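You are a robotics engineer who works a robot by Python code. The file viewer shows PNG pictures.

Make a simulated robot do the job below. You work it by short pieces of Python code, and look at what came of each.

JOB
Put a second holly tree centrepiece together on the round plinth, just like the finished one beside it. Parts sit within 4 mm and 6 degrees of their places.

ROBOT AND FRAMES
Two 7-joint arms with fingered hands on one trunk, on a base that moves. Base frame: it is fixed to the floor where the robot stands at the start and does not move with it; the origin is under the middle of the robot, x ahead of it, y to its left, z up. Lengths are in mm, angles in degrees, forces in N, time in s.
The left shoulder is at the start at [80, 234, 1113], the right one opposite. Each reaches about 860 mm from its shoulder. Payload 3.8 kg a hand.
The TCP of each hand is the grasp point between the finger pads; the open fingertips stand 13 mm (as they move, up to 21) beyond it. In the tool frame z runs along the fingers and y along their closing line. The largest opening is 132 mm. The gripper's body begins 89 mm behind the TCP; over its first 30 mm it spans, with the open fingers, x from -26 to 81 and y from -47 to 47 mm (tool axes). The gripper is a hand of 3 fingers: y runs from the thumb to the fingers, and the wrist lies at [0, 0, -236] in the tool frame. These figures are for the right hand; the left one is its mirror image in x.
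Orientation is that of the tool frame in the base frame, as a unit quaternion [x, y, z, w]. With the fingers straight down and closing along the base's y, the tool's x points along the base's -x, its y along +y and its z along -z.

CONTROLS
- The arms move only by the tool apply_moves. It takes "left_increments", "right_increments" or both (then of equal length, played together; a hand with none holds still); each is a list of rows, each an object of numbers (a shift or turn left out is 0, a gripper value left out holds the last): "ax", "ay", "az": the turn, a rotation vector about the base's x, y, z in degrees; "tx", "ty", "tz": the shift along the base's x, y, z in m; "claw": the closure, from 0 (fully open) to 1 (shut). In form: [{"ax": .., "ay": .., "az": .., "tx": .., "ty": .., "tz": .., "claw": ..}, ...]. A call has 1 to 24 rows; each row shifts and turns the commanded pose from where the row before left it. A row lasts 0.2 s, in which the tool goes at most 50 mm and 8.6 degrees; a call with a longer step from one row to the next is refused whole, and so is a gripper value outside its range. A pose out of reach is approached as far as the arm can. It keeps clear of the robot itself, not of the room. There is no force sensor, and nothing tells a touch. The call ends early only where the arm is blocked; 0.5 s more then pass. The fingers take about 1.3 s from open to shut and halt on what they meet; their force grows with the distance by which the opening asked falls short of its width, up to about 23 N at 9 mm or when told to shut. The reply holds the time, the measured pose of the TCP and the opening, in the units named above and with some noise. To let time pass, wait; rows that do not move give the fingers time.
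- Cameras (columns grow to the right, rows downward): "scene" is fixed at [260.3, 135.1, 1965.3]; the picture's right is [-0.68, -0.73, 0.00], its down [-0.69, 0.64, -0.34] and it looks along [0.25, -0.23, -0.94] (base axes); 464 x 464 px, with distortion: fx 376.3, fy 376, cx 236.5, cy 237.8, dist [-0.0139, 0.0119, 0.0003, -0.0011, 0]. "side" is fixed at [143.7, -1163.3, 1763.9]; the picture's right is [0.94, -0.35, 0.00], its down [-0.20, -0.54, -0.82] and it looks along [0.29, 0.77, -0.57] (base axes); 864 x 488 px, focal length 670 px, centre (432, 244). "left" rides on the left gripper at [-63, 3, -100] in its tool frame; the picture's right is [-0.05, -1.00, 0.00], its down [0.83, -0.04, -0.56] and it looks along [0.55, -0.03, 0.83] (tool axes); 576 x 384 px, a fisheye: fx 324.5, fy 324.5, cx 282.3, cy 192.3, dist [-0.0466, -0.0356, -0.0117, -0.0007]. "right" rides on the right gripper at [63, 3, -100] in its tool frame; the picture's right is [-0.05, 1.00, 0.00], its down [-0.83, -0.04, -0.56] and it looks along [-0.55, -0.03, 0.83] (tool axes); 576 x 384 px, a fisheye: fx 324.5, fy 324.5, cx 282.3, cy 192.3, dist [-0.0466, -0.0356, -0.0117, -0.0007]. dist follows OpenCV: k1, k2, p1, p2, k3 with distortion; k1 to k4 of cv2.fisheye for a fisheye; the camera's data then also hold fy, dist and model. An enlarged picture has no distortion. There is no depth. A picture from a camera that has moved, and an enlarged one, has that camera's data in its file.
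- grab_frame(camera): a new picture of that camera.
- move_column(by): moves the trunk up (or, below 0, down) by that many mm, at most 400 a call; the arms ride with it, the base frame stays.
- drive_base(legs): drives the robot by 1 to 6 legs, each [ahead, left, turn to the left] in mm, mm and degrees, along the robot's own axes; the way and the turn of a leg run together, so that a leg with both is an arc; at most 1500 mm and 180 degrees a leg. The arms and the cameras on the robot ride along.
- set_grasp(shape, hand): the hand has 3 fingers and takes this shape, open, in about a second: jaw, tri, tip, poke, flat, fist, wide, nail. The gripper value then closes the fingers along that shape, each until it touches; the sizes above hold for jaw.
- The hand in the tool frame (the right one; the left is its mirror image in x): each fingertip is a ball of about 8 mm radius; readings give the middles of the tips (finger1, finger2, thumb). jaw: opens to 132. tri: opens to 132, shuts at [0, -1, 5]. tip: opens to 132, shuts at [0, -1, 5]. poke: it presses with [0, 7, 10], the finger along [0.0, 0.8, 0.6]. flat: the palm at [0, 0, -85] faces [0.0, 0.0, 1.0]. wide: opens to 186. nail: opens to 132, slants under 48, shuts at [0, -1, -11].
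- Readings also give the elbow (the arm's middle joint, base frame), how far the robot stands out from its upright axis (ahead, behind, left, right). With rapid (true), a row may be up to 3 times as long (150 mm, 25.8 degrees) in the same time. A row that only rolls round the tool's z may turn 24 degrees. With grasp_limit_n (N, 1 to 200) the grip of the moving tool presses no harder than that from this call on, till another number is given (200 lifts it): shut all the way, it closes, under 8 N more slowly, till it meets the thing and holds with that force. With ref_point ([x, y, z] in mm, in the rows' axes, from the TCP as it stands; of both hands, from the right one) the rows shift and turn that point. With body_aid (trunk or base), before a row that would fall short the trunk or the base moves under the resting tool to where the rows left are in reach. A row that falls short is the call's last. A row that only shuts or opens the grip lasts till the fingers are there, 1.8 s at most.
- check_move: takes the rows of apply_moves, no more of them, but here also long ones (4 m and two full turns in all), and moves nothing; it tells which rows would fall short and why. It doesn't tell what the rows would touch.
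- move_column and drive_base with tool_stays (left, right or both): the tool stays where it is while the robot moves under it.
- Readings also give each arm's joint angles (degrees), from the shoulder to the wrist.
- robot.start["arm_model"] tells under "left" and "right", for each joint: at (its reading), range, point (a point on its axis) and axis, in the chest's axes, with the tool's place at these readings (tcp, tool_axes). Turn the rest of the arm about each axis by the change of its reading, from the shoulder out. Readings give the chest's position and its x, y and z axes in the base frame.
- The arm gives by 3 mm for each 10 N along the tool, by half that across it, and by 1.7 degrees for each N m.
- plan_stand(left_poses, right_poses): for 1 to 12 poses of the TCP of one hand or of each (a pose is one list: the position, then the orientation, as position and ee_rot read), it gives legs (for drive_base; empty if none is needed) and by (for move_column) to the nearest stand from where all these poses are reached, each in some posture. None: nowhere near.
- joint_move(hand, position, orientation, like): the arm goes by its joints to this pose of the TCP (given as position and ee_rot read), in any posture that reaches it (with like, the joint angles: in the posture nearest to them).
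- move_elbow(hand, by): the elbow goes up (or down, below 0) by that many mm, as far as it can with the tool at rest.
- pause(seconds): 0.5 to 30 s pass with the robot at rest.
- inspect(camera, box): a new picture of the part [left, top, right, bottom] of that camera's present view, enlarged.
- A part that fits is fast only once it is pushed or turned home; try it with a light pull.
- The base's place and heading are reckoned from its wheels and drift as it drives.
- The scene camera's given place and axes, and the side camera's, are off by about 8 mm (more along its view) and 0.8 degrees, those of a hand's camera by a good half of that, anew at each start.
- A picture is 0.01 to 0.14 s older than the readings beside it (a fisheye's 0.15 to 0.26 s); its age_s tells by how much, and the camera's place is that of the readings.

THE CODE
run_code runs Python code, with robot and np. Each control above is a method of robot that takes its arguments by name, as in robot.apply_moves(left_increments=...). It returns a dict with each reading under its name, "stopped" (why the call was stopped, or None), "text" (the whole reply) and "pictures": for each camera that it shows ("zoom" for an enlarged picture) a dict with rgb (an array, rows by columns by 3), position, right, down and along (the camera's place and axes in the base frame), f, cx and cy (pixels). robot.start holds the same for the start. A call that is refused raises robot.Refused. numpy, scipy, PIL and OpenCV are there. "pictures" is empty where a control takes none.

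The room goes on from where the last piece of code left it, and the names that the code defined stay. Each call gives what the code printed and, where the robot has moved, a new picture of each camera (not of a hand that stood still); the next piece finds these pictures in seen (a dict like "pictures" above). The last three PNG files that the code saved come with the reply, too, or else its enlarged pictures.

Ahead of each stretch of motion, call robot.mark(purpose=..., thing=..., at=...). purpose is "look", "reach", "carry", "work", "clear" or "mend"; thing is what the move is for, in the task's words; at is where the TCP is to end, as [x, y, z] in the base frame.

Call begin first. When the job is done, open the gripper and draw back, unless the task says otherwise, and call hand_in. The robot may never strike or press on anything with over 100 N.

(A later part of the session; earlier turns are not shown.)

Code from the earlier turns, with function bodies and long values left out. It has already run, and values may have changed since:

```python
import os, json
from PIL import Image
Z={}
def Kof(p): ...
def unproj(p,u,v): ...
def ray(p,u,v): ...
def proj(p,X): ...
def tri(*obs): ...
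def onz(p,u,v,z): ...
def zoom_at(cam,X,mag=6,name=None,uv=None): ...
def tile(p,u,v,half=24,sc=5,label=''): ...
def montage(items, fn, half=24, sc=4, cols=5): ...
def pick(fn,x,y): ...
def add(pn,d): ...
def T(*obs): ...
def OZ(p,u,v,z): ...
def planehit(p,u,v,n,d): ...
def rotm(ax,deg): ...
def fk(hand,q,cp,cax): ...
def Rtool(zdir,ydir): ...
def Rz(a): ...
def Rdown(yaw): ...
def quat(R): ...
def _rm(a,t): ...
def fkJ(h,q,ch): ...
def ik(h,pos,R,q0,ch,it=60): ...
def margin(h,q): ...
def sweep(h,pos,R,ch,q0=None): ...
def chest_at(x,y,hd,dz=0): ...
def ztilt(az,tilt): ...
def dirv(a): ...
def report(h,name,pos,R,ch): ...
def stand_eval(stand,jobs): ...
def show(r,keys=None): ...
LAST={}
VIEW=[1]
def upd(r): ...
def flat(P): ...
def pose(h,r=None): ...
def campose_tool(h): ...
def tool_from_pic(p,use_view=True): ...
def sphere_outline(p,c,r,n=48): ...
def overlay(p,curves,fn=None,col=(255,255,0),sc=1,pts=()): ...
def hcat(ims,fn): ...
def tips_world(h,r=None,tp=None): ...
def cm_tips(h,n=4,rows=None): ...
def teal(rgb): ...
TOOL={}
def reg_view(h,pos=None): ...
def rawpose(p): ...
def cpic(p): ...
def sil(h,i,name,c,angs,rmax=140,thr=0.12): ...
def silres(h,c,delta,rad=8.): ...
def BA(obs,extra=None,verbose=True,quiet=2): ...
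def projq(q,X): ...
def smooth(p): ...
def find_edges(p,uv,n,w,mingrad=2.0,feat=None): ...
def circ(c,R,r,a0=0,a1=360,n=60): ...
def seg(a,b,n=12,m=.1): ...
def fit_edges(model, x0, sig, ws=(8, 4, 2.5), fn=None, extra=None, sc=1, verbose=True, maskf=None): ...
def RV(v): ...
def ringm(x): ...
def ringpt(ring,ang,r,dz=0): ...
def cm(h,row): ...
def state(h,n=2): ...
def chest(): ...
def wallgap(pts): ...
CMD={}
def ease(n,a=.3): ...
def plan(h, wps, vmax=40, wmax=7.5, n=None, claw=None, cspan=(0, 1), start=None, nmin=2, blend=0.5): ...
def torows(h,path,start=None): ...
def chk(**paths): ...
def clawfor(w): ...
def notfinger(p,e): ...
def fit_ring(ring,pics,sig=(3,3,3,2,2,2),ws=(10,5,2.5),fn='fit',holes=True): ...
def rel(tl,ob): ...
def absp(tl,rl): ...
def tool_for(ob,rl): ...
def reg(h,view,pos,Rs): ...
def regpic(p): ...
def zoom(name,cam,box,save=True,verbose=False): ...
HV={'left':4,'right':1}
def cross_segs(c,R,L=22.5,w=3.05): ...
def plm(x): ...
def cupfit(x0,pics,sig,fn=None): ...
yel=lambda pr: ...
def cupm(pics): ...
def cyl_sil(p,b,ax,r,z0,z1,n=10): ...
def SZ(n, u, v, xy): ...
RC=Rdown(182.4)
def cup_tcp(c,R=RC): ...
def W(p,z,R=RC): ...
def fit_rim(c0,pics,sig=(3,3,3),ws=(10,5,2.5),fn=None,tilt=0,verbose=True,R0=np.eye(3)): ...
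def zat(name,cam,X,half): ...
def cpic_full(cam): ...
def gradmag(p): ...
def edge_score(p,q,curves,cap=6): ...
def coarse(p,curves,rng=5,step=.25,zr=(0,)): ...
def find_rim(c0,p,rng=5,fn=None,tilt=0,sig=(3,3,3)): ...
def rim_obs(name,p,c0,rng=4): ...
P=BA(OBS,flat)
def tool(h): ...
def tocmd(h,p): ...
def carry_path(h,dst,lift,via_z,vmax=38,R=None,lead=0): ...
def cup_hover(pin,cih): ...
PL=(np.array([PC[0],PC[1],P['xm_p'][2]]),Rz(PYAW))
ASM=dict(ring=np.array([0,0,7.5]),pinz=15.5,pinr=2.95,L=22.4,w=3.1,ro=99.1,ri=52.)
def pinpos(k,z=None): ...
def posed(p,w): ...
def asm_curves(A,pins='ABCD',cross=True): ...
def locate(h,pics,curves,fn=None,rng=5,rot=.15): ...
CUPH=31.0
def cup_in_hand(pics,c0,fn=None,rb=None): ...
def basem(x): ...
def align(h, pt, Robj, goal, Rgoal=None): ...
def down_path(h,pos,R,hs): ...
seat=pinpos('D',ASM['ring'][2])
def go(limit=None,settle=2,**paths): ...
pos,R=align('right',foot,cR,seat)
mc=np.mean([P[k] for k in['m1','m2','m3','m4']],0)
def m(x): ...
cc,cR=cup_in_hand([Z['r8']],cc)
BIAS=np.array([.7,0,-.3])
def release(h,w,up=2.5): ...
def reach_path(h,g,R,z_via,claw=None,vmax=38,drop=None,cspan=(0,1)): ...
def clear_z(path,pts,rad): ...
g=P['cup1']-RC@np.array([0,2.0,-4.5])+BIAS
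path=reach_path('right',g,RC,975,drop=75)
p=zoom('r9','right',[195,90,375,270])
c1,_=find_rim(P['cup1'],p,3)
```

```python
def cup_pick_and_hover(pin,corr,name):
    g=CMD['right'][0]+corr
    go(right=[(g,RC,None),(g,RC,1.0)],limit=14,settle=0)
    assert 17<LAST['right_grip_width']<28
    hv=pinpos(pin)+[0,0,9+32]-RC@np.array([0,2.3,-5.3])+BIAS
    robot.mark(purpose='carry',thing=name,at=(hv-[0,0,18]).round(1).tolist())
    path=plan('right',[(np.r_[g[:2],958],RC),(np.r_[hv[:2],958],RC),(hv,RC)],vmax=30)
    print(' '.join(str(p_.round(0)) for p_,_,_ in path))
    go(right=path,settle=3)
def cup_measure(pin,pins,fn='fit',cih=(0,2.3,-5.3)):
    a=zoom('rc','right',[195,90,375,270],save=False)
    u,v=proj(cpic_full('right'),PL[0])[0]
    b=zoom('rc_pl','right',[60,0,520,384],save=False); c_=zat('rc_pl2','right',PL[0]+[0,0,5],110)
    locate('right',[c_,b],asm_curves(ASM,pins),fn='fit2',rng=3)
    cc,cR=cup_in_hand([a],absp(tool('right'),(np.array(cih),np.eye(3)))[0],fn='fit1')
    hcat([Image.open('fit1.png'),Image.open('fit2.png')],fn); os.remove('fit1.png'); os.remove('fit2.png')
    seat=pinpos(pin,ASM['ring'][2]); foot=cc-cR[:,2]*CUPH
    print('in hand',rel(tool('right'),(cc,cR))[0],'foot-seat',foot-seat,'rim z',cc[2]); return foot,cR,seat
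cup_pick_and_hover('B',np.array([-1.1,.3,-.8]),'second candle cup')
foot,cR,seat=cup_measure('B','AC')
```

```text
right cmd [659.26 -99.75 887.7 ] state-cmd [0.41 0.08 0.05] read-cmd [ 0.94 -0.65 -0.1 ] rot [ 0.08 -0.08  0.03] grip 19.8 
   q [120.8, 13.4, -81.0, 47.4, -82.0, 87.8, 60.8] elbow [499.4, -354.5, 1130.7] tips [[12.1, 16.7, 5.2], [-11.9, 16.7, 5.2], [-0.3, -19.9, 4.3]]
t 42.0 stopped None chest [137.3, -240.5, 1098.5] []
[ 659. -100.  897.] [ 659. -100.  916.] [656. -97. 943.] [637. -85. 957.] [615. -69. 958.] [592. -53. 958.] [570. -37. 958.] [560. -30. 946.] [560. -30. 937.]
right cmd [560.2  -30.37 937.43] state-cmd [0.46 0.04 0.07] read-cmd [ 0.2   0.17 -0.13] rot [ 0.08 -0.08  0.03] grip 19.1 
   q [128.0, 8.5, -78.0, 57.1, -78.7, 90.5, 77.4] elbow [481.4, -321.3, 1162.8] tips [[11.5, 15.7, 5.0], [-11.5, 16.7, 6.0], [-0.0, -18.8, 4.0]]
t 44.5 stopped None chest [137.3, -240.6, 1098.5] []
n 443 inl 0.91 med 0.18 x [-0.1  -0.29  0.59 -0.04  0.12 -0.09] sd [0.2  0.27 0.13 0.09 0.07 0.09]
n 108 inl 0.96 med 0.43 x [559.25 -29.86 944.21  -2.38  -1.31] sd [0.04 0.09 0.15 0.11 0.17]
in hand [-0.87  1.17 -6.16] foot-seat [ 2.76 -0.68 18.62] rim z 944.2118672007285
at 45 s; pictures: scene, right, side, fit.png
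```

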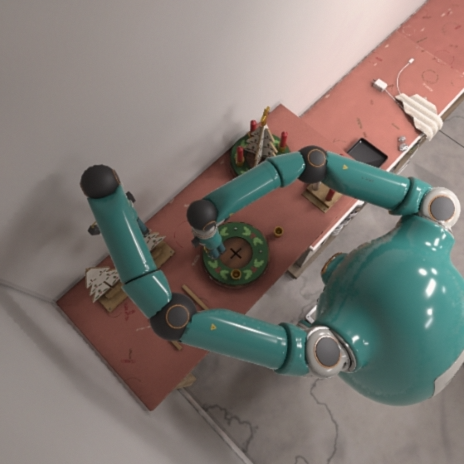

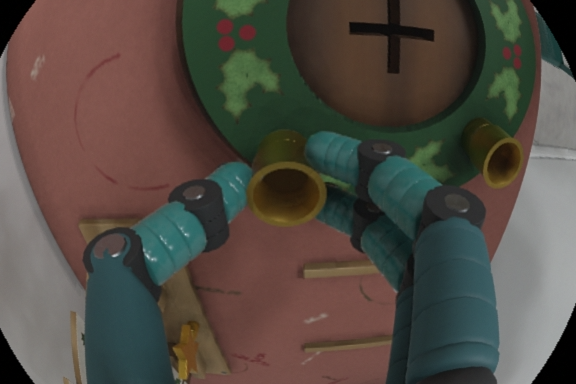

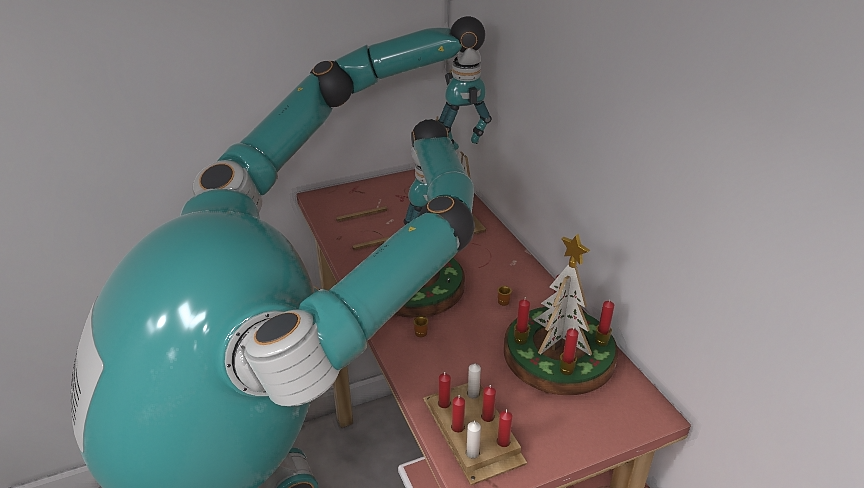

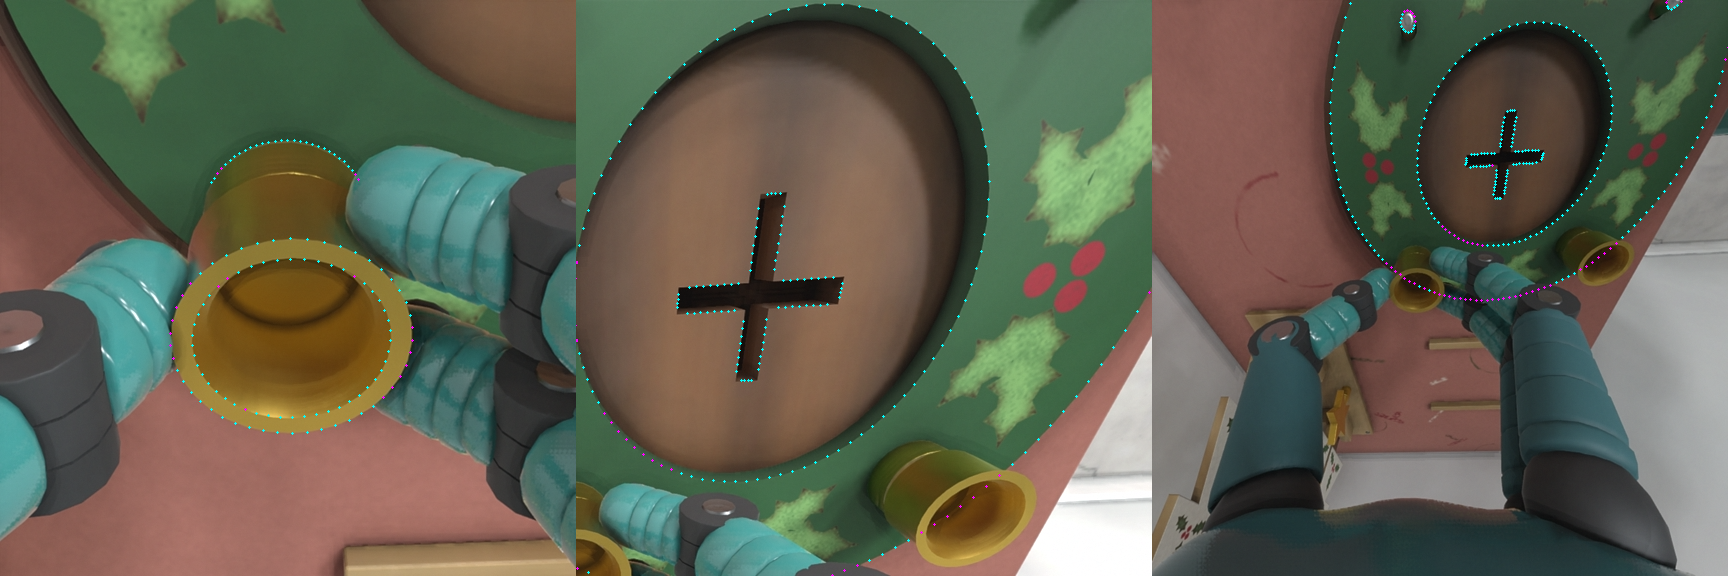

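```python
def cup_seat(foot,cR,seat,pin,pins):
    h0=(foot-seat)[2]; pos,R=align('right',foot,cR,seat)
    go(right=down_path('right',pos,R,[h0-3,12,9.5,7,4,1,-1,-2.3]))
    return cup_measure(pin,pins,cih=rel(tool('right'),(seat+[0,0,31.7],np.eye(3)))[0]+[0,0,2])
foot,cR,seat=cup_seat(foot,cR,seat,'B','AC')
```

```text
right cmd [558.01 -30.72 916.48] state-cmd [0.32 0.06 0.27] read-cmd [-0.01 -0.28  2.02] rot [-0.14  0.03  0.03] grip 19.1 
   q [125.3, 9.8, -78.0, 59.8, -79.1, 87.7, 77.9] elbow [484.3, -328.5, 1151.9] tips [[12.4, 16.3, 5.1], [-11.7, 17.2, 5.1], [-0.2, -18.3, 3.9]]
t 46.6 stopped None chest [137.0, -240.7, 1098.6] []
n 376 inl 0.93 med 0.14 x [ 0.51 -0.5   2.28 -0.05  0.21 -0.  ] sd [0.17 0.28 0.12 0.11 0.07 0.06]
n 108 inl 0.98 med 0.42 x [557.32 -30.77 925.9   -0.13   0.36] sd [0.05 0.1  0.14 0.11 0.17]
in hand [-0.8   1.33 -6.87] foot-seat [-0.08 -0.37  0.28] rim z 925.9035384657421
at 47 s; pictures: scene, right, side, fit.png
```

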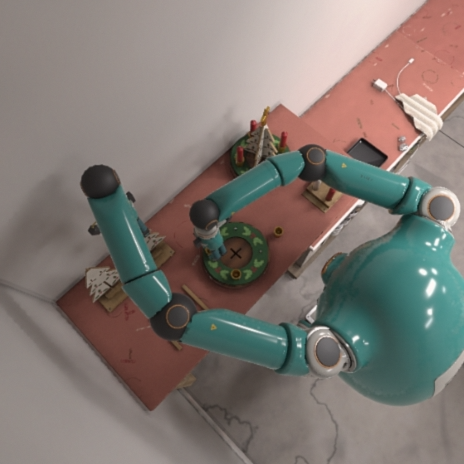

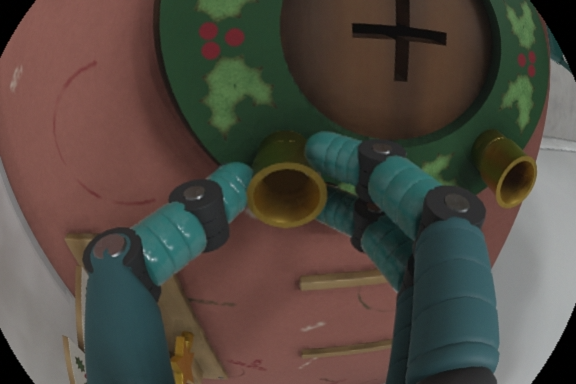

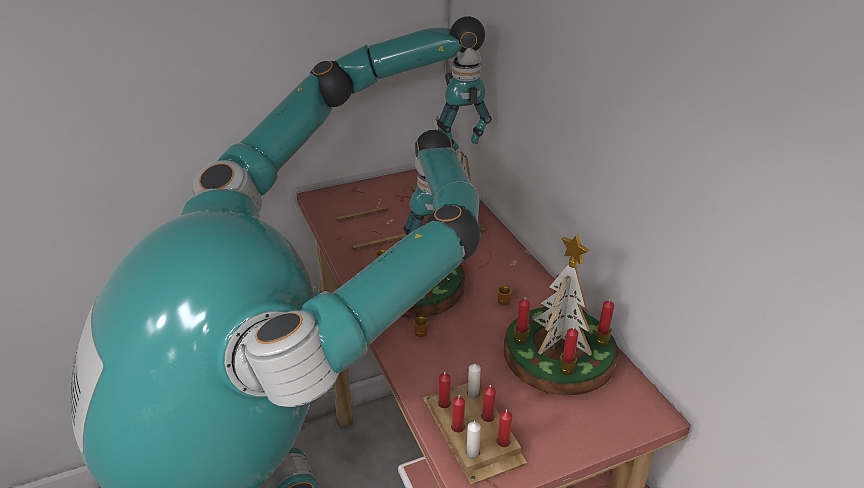

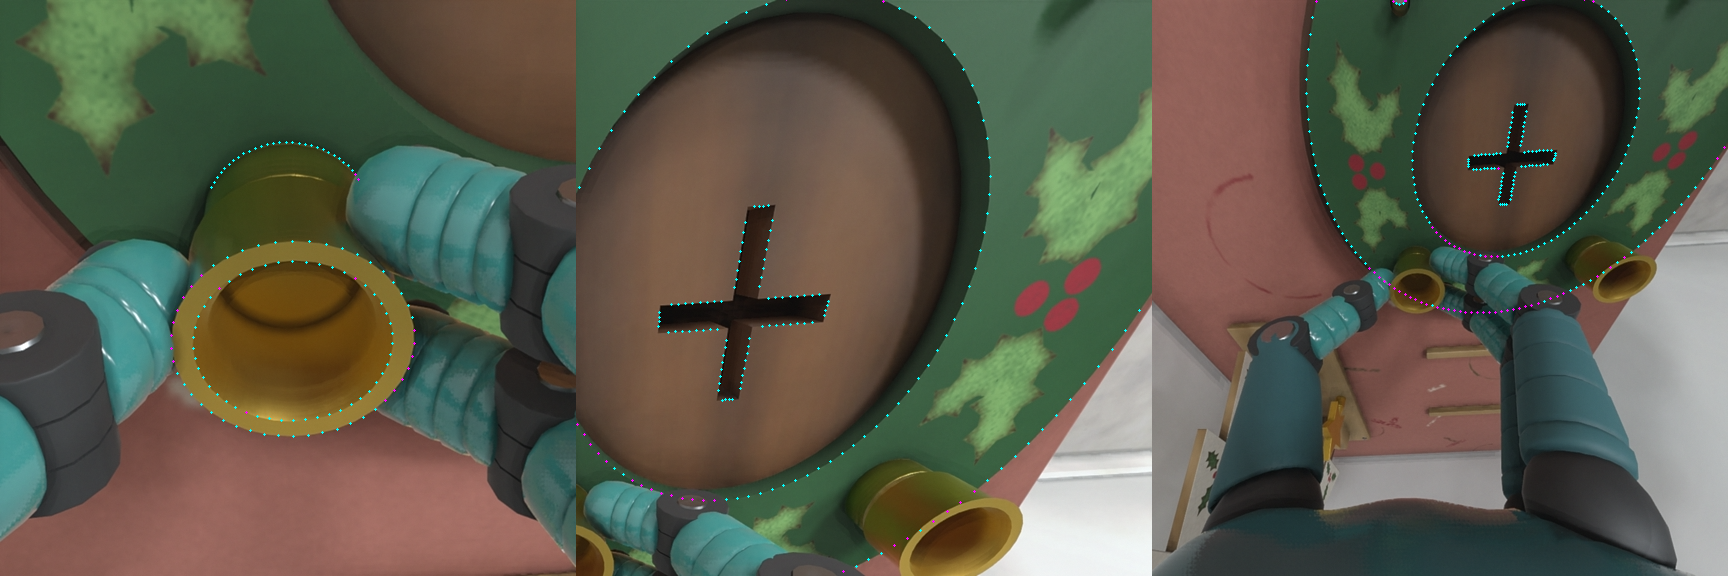

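```python
def segdist(a,b,p): t=np.clip((p-a)@(b-a)/((b-a)@(b-a)),0,1); return np.linalg.norm(a+t*(b-a)-p)
STAR=[np.array([691,-376,z])+s*dirv(112.3) for z,s in[(1138,0),(1116,29),(1116,-29),(1003,39),(1003,-39)]]
def stargap(pos,R):
    s=[x for x in sweep('right',pos,R,chest(),q0=LAST['right_joint angles']) if x[0][5]>0 and x[0][1]<107]
    return round(min(min(segdist(pts[3],pts[5],p),segdist(pts[1],pts[3],p)) for q,pts in s for p in STAR))
BIAS=np.array([0,0,-.5])
g=P['cup2']-RC@np.array([0,1.9,-4.5])+BIAS
print('axis distance to the star',stargap(g,RC),stargap(g+[0,0,70],RC))
robot.mark(purpose='clear',thing='second candle cup',at=[558,-31,960])
r=go(right=release('right',44),settle=0)
robot.mark(purpose='reach',thing='third candle cup',at=g.round(1).tolist())
path=reach_path('right',g,RC,975,drop=75); chk(right=path)
r=go(right=path,settle=2)
p=zoom('r9','right',[195,90,375,270]); c1,_=find_rim(P['cup2'],p,3); ih=rel(tool('right'),(c1,np.eye(3)))[0]; print(ih)
```

```text
axis distance to the star 85 95
right cmd [558.01 -30.72 918.98] state-cmd [0.32 0.06 0.27] read-cmd [-0.11 -0.28 -0.58] rot [-0.22  0.11  0.04] grip 43.5 
   q [125.3, 9.8, -78.0, 59.8, -79.1, 87.7, 78.0] elbow [484.3, -328.5, 1151.9] tips [[11.7, 30.2, 5.0], [-12.3, 30.2, 5.9], [0.3, -31.3, 4.0]]
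t 48.0 stopped None chest [137.3, -240.5, 1098.5] []
[12] every row is in reach
right cmd [ 660.69 -202.61  888.32] state-cmd [0.47 0.28 0.18] read-cmd [-0.29 -1.09  0.48] rot [-0.09  0.24  0.03] grip 43.8 
   q [115.6, 33.0, -80.6, 71.6, -83.1, 86.6, 64.6] elbow [520.0, -465.4, 1139.2] tips [[11.9, 30.2, 5.1], [-12.1, 30.2, 6.1], [0.5, -31.4, 3.9]]
t 50.8 stopped None chest [134.7, -241.1, 1103.3] []
n 96 inl 0.93 med 0.5 x [ 658.77 -201.27  892.94    0.      0.  ] sd [0.04 0.11 0.17 0.   0.  ]
[-1.16  2.38 -4.42]
at 51 s; pictures: scene, right, side, r9.png
```

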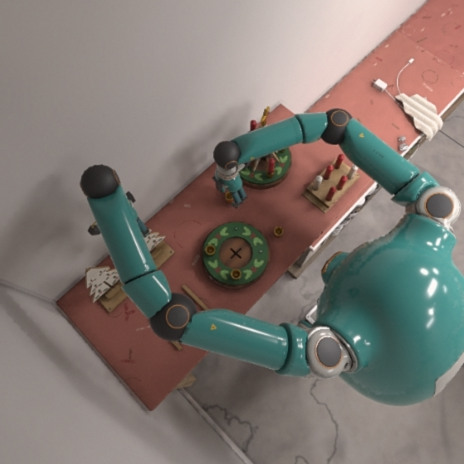

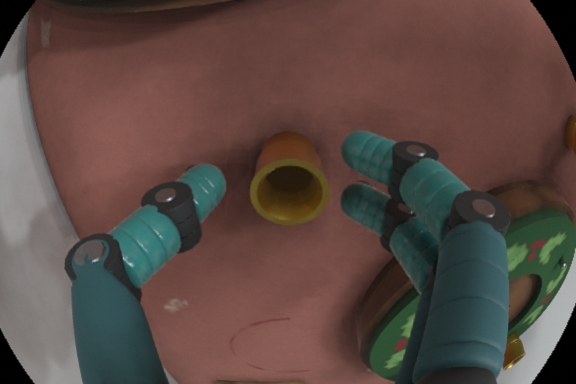

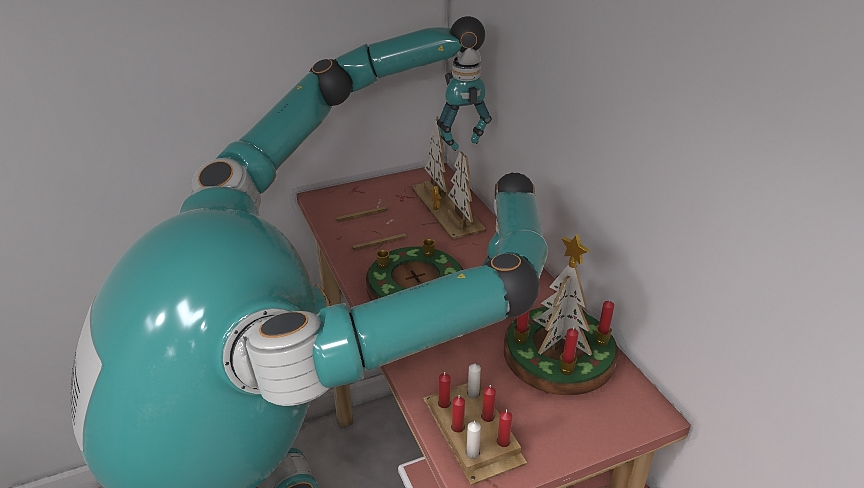

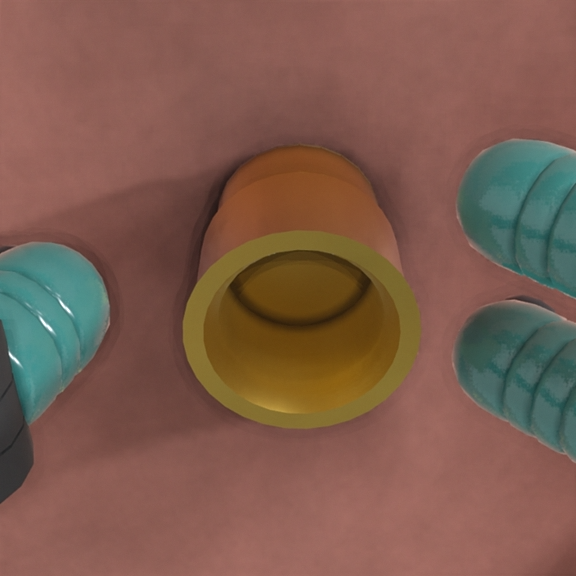

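```python
BIAS=np.array([0,.3,-.5])
cup_pick_and_hover('A',RC@(ih-[.1,1.7,-4.6]),'third candle cup')
foot,cR,seat=cup_measure('A','C')
```

```text
right cmd [ 659.96 -201.38  888.14] state-cmd [0.37 0.21 0.36] read-cmd [ 0.94 -0.92  0.66] rot [-0.09  0.24  0.03] grip 20.8 
   q [115.6, 32.8, -80.6, 71.4, -83.1, 86.6, 64.7] elbow [520.6, -462.9, 1136.3] tips [[11.6, 18.3, 5.1], [-12.4, 17.3, 5.1], [0.1, -18.2, 2.9]]
t 52.6 stopped None chest [134.7, -241.1, 1103.3] []
[ 660. -201.  897.] [ 660. -201.  916.] [ 657. -199.  942.] [ 639. -187.  957.] [ 617. -172.  958.] [ 595. -157.  958.] [ 573. -142.  958.] [ 564. -136.  946.] [ 564. -136.  937.]
right cmd [ 564.05 -136.04  937.23] state-cmd [0.62 0.21 0.27] read-cmd [-0.15  1.84  0.17] rot [-0.09  0.24  0.03] grip 21.2 
   q [122.2, 28.1, -77.7, 83.4, -79.4, 89.4, 83.1] elbow [513.1, -425.9, 1172.3] tips [[11.9, 17.7, 5.1], [-12.1, 16.6, 5.1], [0.4, -17.8, 2.9]]
t 55.1 stopped None chest [134.7, -241.1, 1103.3] []
n 262 inl 0.9 med 0.16 x [-0.77  1.66  0.21  0.01  0.02  0.17] sd [0.27 0.21 0.21 0.05 0.06 0.1 ]
n 107 inl 0.95 med 0.38 x [ 561.61 -134.67  943.27    0.04   -1.55] sd [0.04 0.09 0.15 0.1  0.15]
in hand [ 0.43  2.1  -5.54] foot-seat [ 0.7   1.79 17.66] rim z 943.2734312332439
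at 55 s; pictures: scene, right, side, fit.png
```

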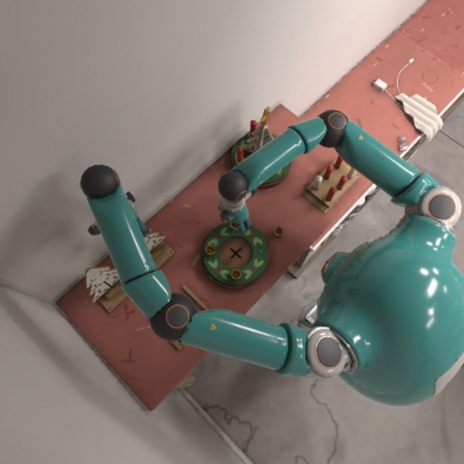

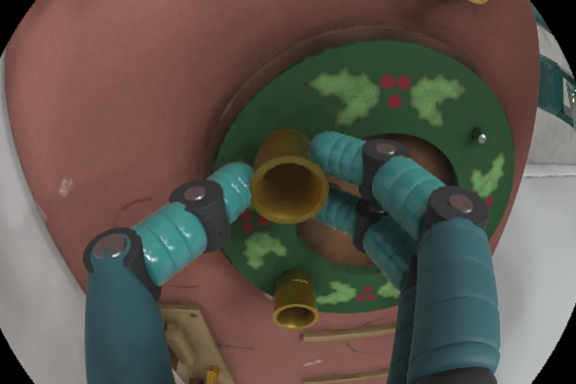

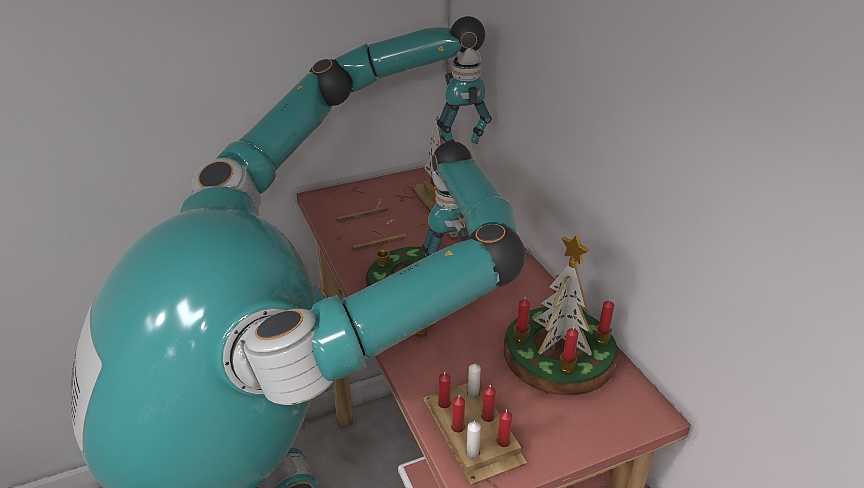

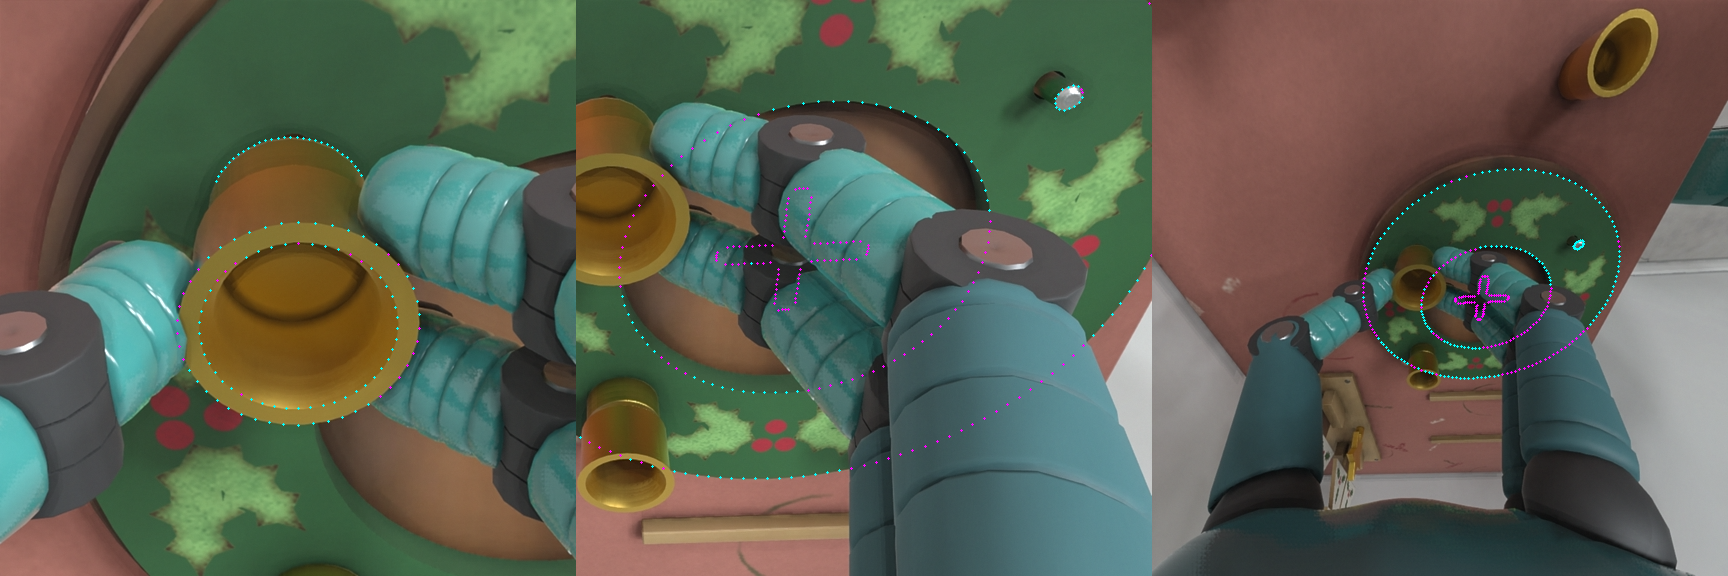

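```python
def wait(h,s=.6):
    r=upd(robot.pause(seconds=s)); ps=TOOL[(h,HV[h])][0]; pr,Rr=pose(h); HV[h]=VIEW[0]; reg(h,VIEW[0],ps,[Rr]); print('read-cmd',pr-CMD[h][0],r['robot x, y, heading'],r['chest position'])
wait('right'); foot,cR,seat=cup_measure('A','C')
```

```text
read-cmd [-0.05  1.74  0.27] [101.3, -243.8, 3.8] [134.7, -241.0, 1103.3]
n 265 inl 0.91 med 0.18 x [-0.36  1.39  0.23  0.01  0.04  0.16] sd [0.3  0.21 0.21 0.05 0.07 0.1 ]
n 107 inl 0.95 med 0.39 x [ 562.   -134.96  943.29    0.04   -1.52] sd [0.04 0.09 0.15 0.1  0.14]
in hand [ 0.44  2.1  -5.54] foot-seat [ 1.07  1.5  17.68] rim z 943.2870488724125
at 56 s; pictures: scene, side, fit.png
```

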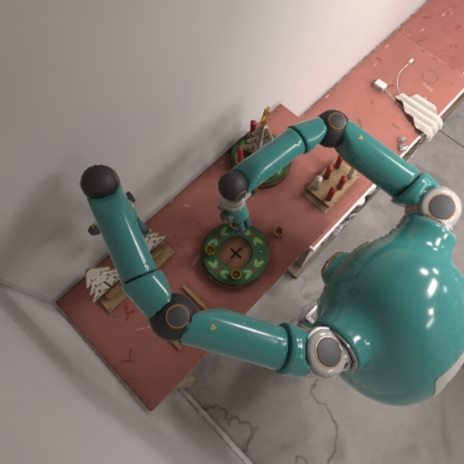

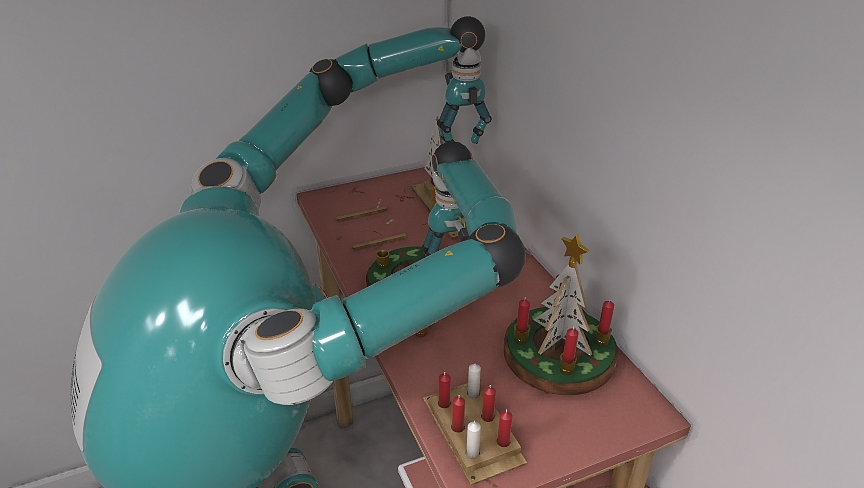

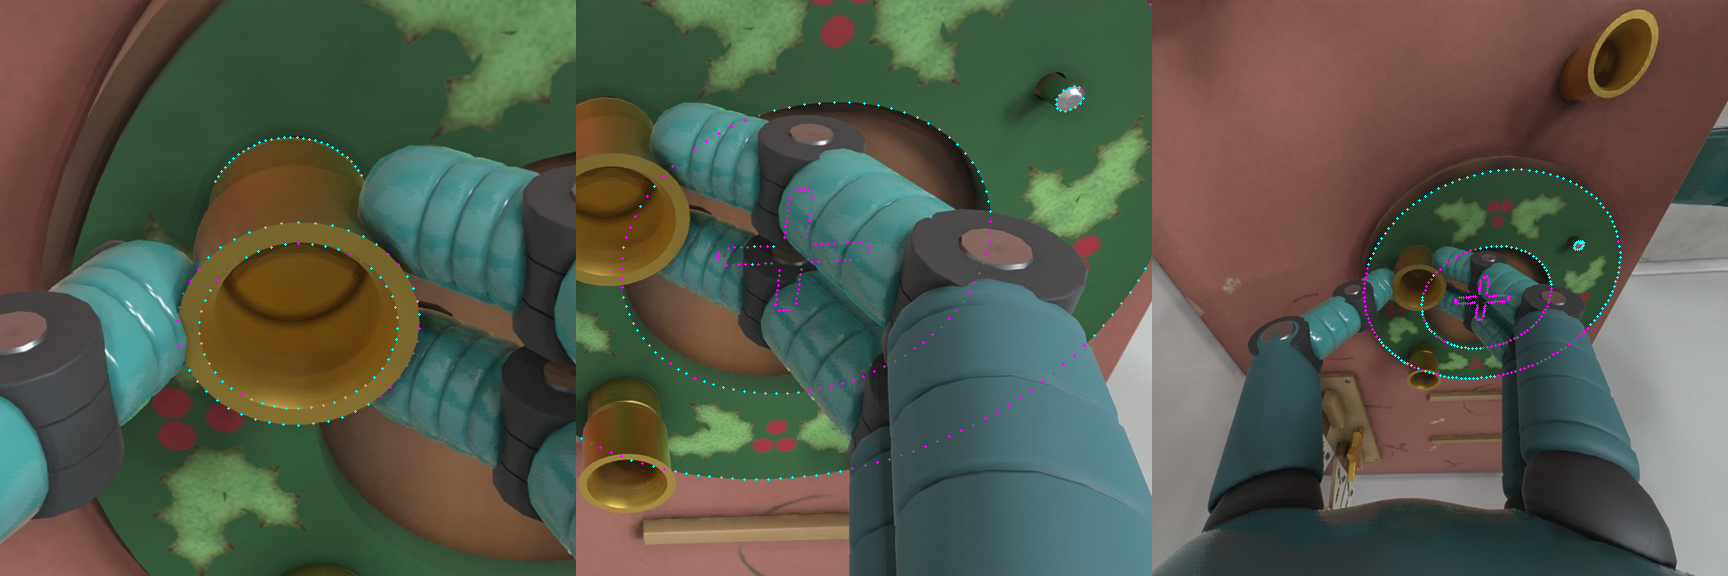

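```python
def cup_seat2(foot,cR,seat,pin,pins):
    h0=(foot-seat)[2]; pos,R=align('right',foot,cR,seat)
    go(right=down_path('right',pos,R,[h0-3,11.5]),settle=3)
    foot,cR,seat=cup_measure(pin,pins)
    e=(foot-seat)[:2]
    if np.linalg.norm(e)>1.2: return foot,cR,seat
    pos,R=align('right',foot,np.eye(3),seat)
    go(right=down_path('right',pos,R,[10,7,4,1,-1,-2.3]))
    return cup_measure(pin,pins,cih=rel(tool('right'),(seat+[0,0,31.7],np.eye(3)))[0]+[0,0,2])
foot,cR,seat=cup_seat2(foot,cR,seat,'A','C')
```

```text
right cmd [ 563.65 -137.52  931.01] state-cmd [0.35 0.02 0.24] read-cmd [ 1.25  1.22 -0.11] rot [ 0.01 -0.23  0.03] grip 21.2 
   q [121.3, 28.2, -77.8, 83.0, -79.1, 89.3, 82.4] elbow [513.8, -427.4, 1167.0] tips [[12.2, 17.9, 5.2], [-11.7, 16.9, 5.1], [-0.3, -17.6, 3.4]]
t 56.8 stopped None chest [134.7, -241.0, 1103.3] []
n 265 inl 0.88 med 0.24 x [-0.02  0.94  0.1  -0.02  0.04  0.26] sd [0.32 0.26 0.24 0.06 0.08 0.12]
n 107 inl 0.94 med 0.34 x [ 561.67 -137.14  936.92   -0.01   -0.43] sd [0.05 0.09 0.14 0.1  0.15]
in hand [ 0.44  2.11 -5.54] foot-seat [ 0.15 -0.7  11.3 ] rim z 936.9232744913995
right cmd [ 563.5  -136.82  917.41] state-cmd [0.5  0.15 0.34] read-cmd [0.3  1.32 2.69] rot [ 0.09 -0.15  0.03] grip 20.1 
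   q [120.3, 27.8, -78.4, 83.2, -79.9, 88.3, 82.5] elbow [516.5, -430.9, 1162.9] tips [[12.1, 16.9, 4.6], [-11.9, 16.9, 4.7], [-0.4, -17.6, 3.8]]
t 58.5 stopped None chest [134.3, -241.0, 1103.3] []
n 263 inl 0.88 med 0.19 x [-0.19  0.91  2.28 -0.03  0.01  0.25] sd [0.26 0.23 0.22 0.06 0.05 0.12]
n 105 inl 0.95 med 0.41 x [ 561.92 -136.23  925.93   -0.12    0.33] sd [0.04 0.09 0.15 0.11 0.16]
in hand [ 0.33  1.76 -5.89] foot-seat [-0.01  0.15  0.31] rim z 925.9340955745716
at 59 s; pictures: scene, right, side, fit.png
```

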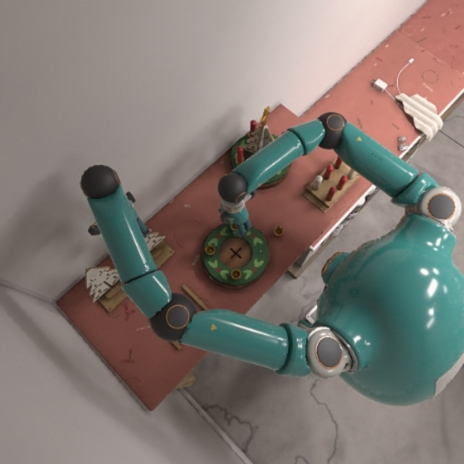

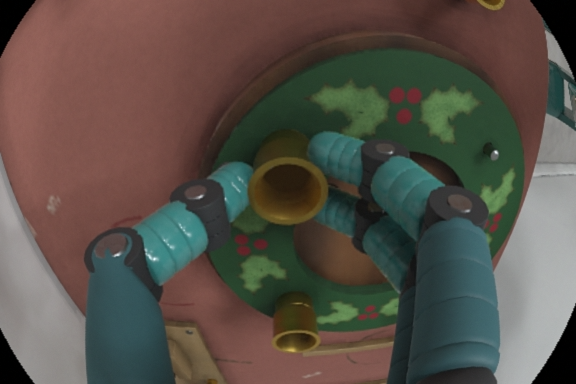

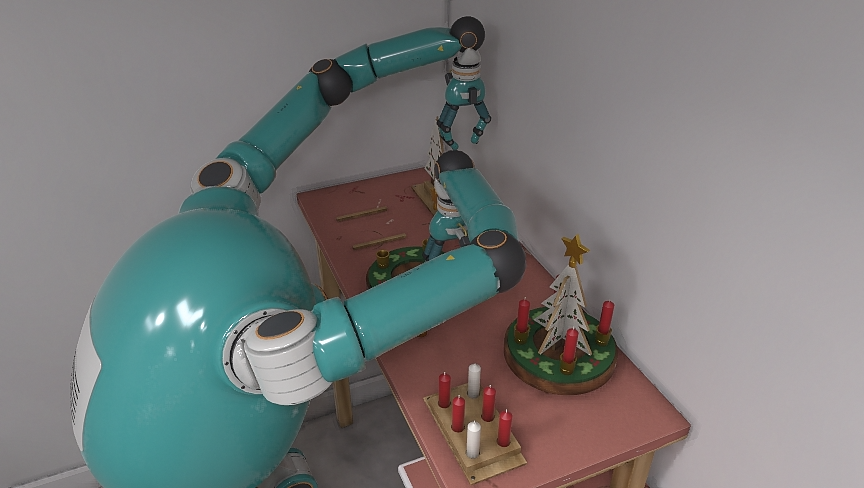

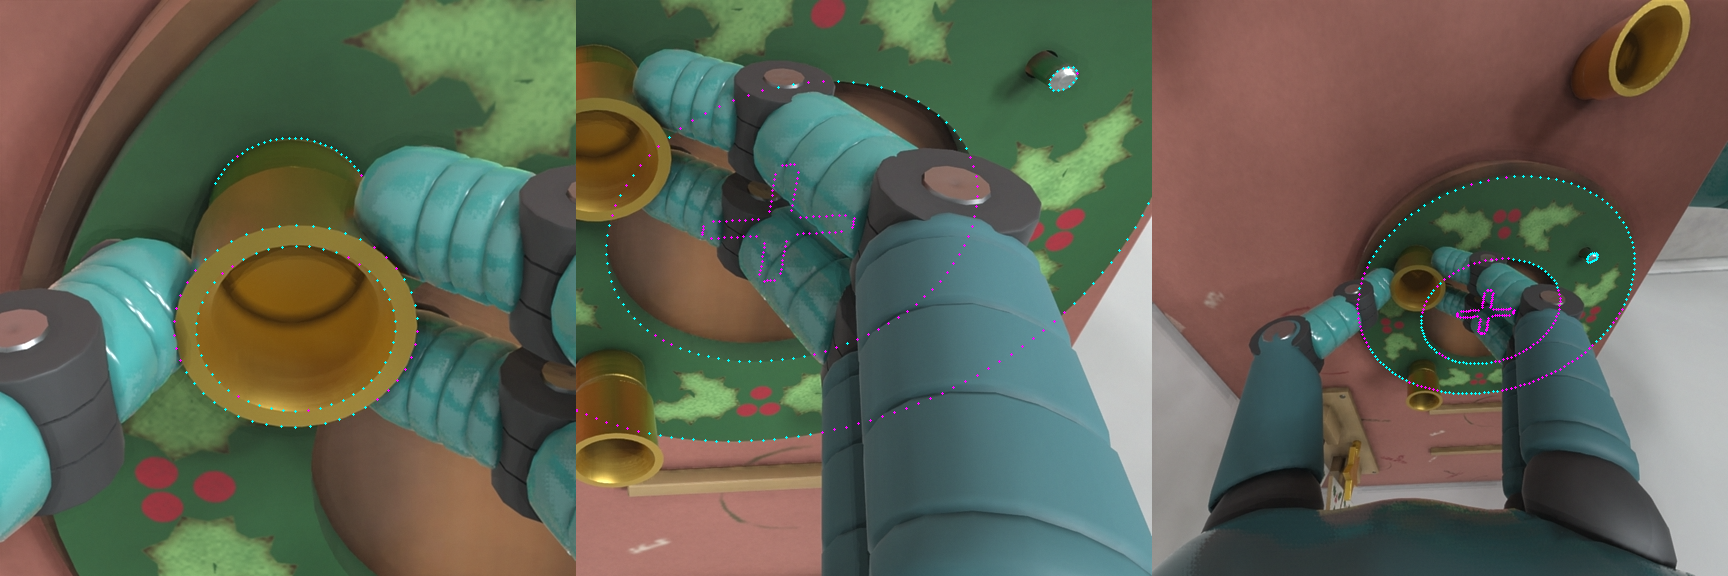

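```python
BIAS=np.array([.3,-.2,-.5])
g=P['cup3']-RC@np.array([0,1.8,-4.6])+BIAS
robot.mark(purpose='clear',thing='third candle cup',at=[563,-137,960])
r=go(right=release('right',44),settle=0)
robot.mark(purpose='reach',thing='fourth candle cup',at=g.round(1).tolist())
path=reach_path('right',g,RC,972,drop=65); print(' '.join(str(p_.round(0)) for p_,_,_ in path)); chk(right=path)
r=go(right=path,settle=2)
p=zoom('r9','right',[195,90,375,270]); c1,_=find_rim(P['cup3'],p,3); ih=rel(tool('right'),(c1,np.eye(3)))[0]; print(ih)
assert np.linalg.norm(ih-[.1,1.7,-4.6])<3
cup_pick_and_hover('C',RC@(ih-[.1,1.7,-4.6]),'fourth candle cup')
RIMS={k:pinpos(k,926.15-PL[0][2]) for k in'ABCD'}
_asm=asm_curves
def asm_curves(A,pins='ABCD',cross=True):
    o=_asm(A,[k for k in pins if k in'ABCD'],cross)
    return o+[circ(RIMS[k.upper()],np.eye(3),r,n=24) for k in pins if k in'abcd' for r in(14.5,11.85)]
foot,cR,seat=cup_measure('C','abd')
```

```text
right cmd [ 563.5  -136.82  919.91] state-cmd [0.5  0.15 0.34] read-cmd [ 0.1   0.12 -0.31] rot [ 0.01 -0.23  0.03] grip 43.1 
   q [120.4, 27.9, -78.3, 83.2, -79.9, 88.5, 82.5] elbow [514.1, -431.7, 1162.5] tips [[11.6, 28.9, 5.4], [-12.4, 29.9, 4.4], [0.1, -30.6, 4.1]]
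t 59.9 stopped None chest [134.7, -241.0, 1103.3] []
[ 564. -137.  932.] [ 562. -138.  958.] [ 540. -160.  967.] [ 514. -185.  962.] [ 489. -210.  957.] [ 469. -230.  939.] [ 468. -231.  912.] [ 468. -231.  900.] [ 468. -231.  892.] [ 468. -231.  888.]
[10] every row is in reach
right cmd [ 468.24 -230.76  888.24] state-cmd [0.42 0.26 0.26] read-cmd [1.16 0.86 1.76] rot [-0.    0.16  0.03] grip 43.6 
   q [117.2, 44.3, -79.8, 119.6, -83.5, 83.1, 101.9] elbow [515.4, -523.1, 1157.4] tips [[11.8, 28.7, 5.1], [-12.3, 29.7, 5.1], [0.3, -30.9, 3.9]]
t 62.3 stopped None chest [135.6, -242.0, 1098.8] []
n 94 inl 0.91 med 0.42 x [ 466.02 -231.17  892.39   -0.     -0.  ] sd [0.03 0.1  0.16 0.   0.  ]
[ 0.56  2.68 -3.88]
right cmd [ 467.28 -231.25  887.52] state-cmd [0.38 0.42 0.23] read-cmd [-0.38 -1.75 -0.82] rot [-0.    0.16  0.03] grip 20.5 
   q [117.1, 44.5, -79.9, 120.0, -83.7, 83.0, 102.1] elbow [512.9, -525.3, 1155.7] tips [[11.9, 17.7, 5.3], [-12.1, 17.7, 5.3], [0.4, -17.8, 4.2]]
t 64.1 stopped None chest [135.6, -241.9, 1098.7] []
[ 467. -231.  896.] [ 467. -231.  916.] [ 467. -227.  942.] [ 465. -206.  957.] [ 462. -180.  958.] [ 460. -153.  958.] [ 458. -141.  946.] [ 458. -141.  937.]
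right cmd [ 458.38 -141.09  937.23] state-cmd [0.29 0.25 0.27] read-cmd [-0.68 -0.21 -0.53] rot [-0.    0.16  0.03] grip 20.2 
   q [124.9, 30.0, -77.1, 104.8, -77.5, 86.1, 103.1] elbow [511.9, -436.5, 1185.8] tips [[12.0, 16.7, 5.0], [-12.1, 17.7, 5.1], [0.4, -17.8, 3.9]]
t 66.4 stopped None chest [135.9, -241.7, 1101.7] []
n 436 inl 0.85 med 0.29 x [-0.03  0.34  1.05 -0.17  0.07 -0.02] sd [0.25 0.14 0.17 0.05 0.06 0.06]
n 107 inl 0.98 med 0.38 x [ 456.52 -140.16  944.53   -1.31   -1.09] sd [0.04 0.09 0.15 0.11 0.16]
in hand [-0.7   2.   -6.16] foot-seat [ 1.33  0.12 18.92] rim z 944.5302126201398
at 66 s; pictures: scene, right, side, r9.png, fit.png
```

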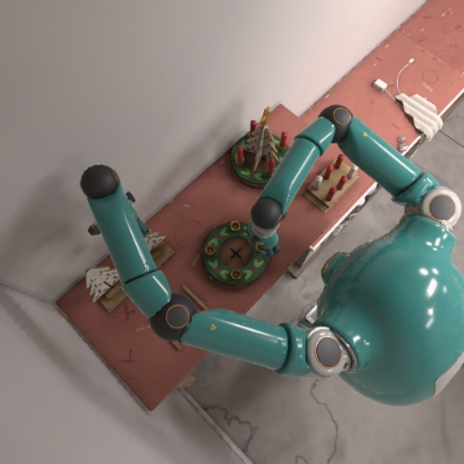

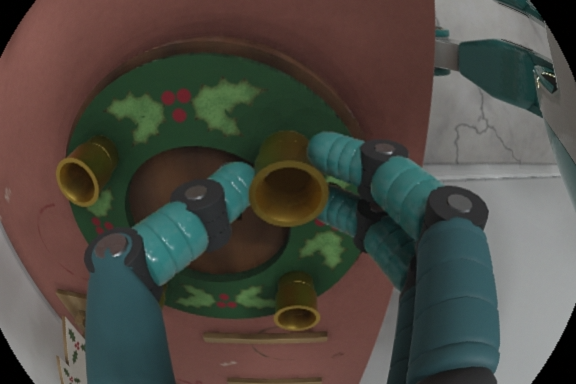

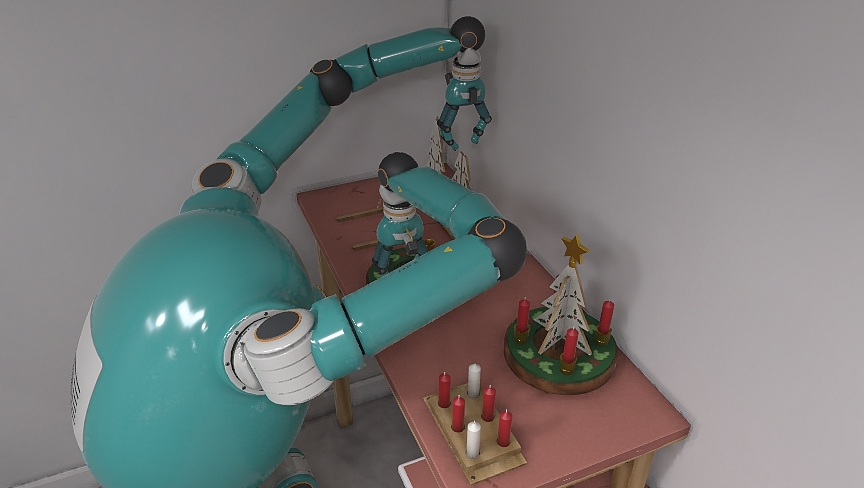

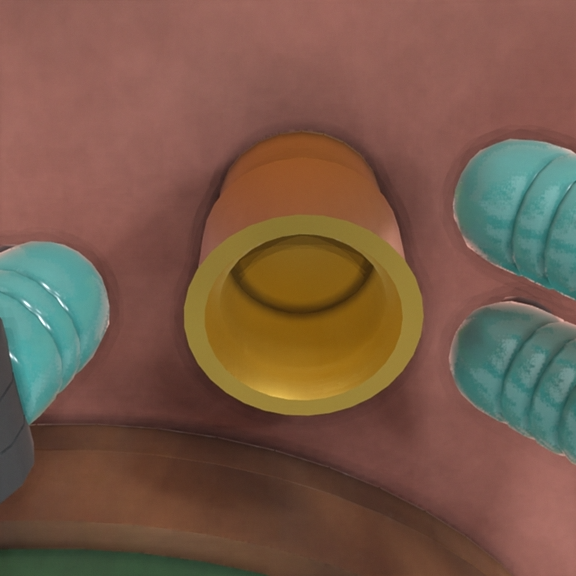

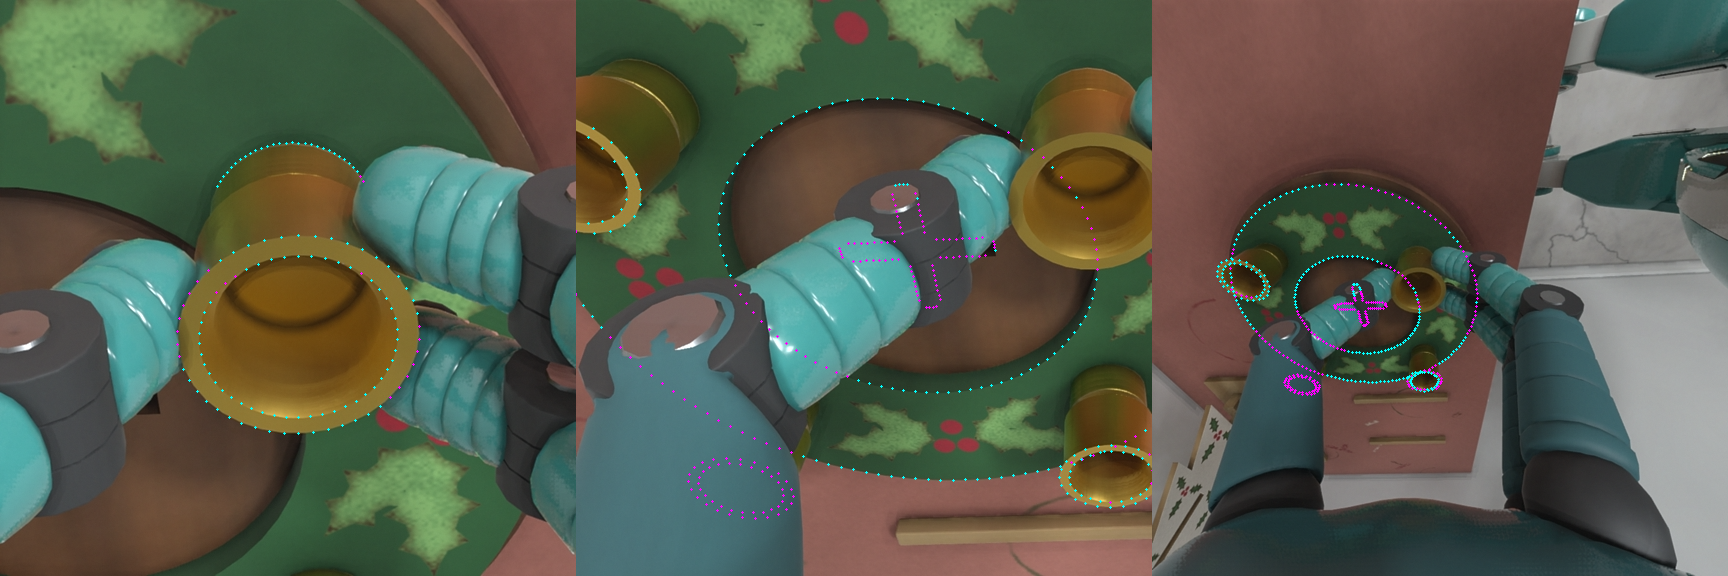

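```python
foot,cR,seat=cup_seat(foot,cR,seat,'C','abd')
```

```text
right cmd [ 457.53 -141.77  915.97] state-cmd [0.47 0.1  0.7 ] read-cmd [ 0.77 -0.43  2.53] rot [-0.11 -0.01 -0.05] grip 20.0 
   q [122.4, 30.3, -78.0, 105.8, -79.3, 84.0, 103.0] elbow [511.0, -441.2, 1174.1] tips [[12.2, 16.9, 4.2], [-11.8, 17.9, 4.7], [-0.4, -17.6, 3.9]]
t 68.5 stopped None chest [135.7, -241.8, 1101.7] []
n 425 inl 0.85 med 0.28 x [ 0.03  0.23  3.26 -0.2   0.14  0.02] sd [0.22 0.13 0.16 0.05 0.05 0.07]
n 108 inl 0.95 med 0.46 x [ 455.9  -141.24  926.64   -0.24    0.29] sd [0.04 0.1  0.15 0.11 0.18]
in hand [-0.74  1.99 -6.89] foot-seat [-0.04 -0.38  1.02] rim z 926.6406889815398
at 69 s; pictures: scene, right, side, fit.png
```

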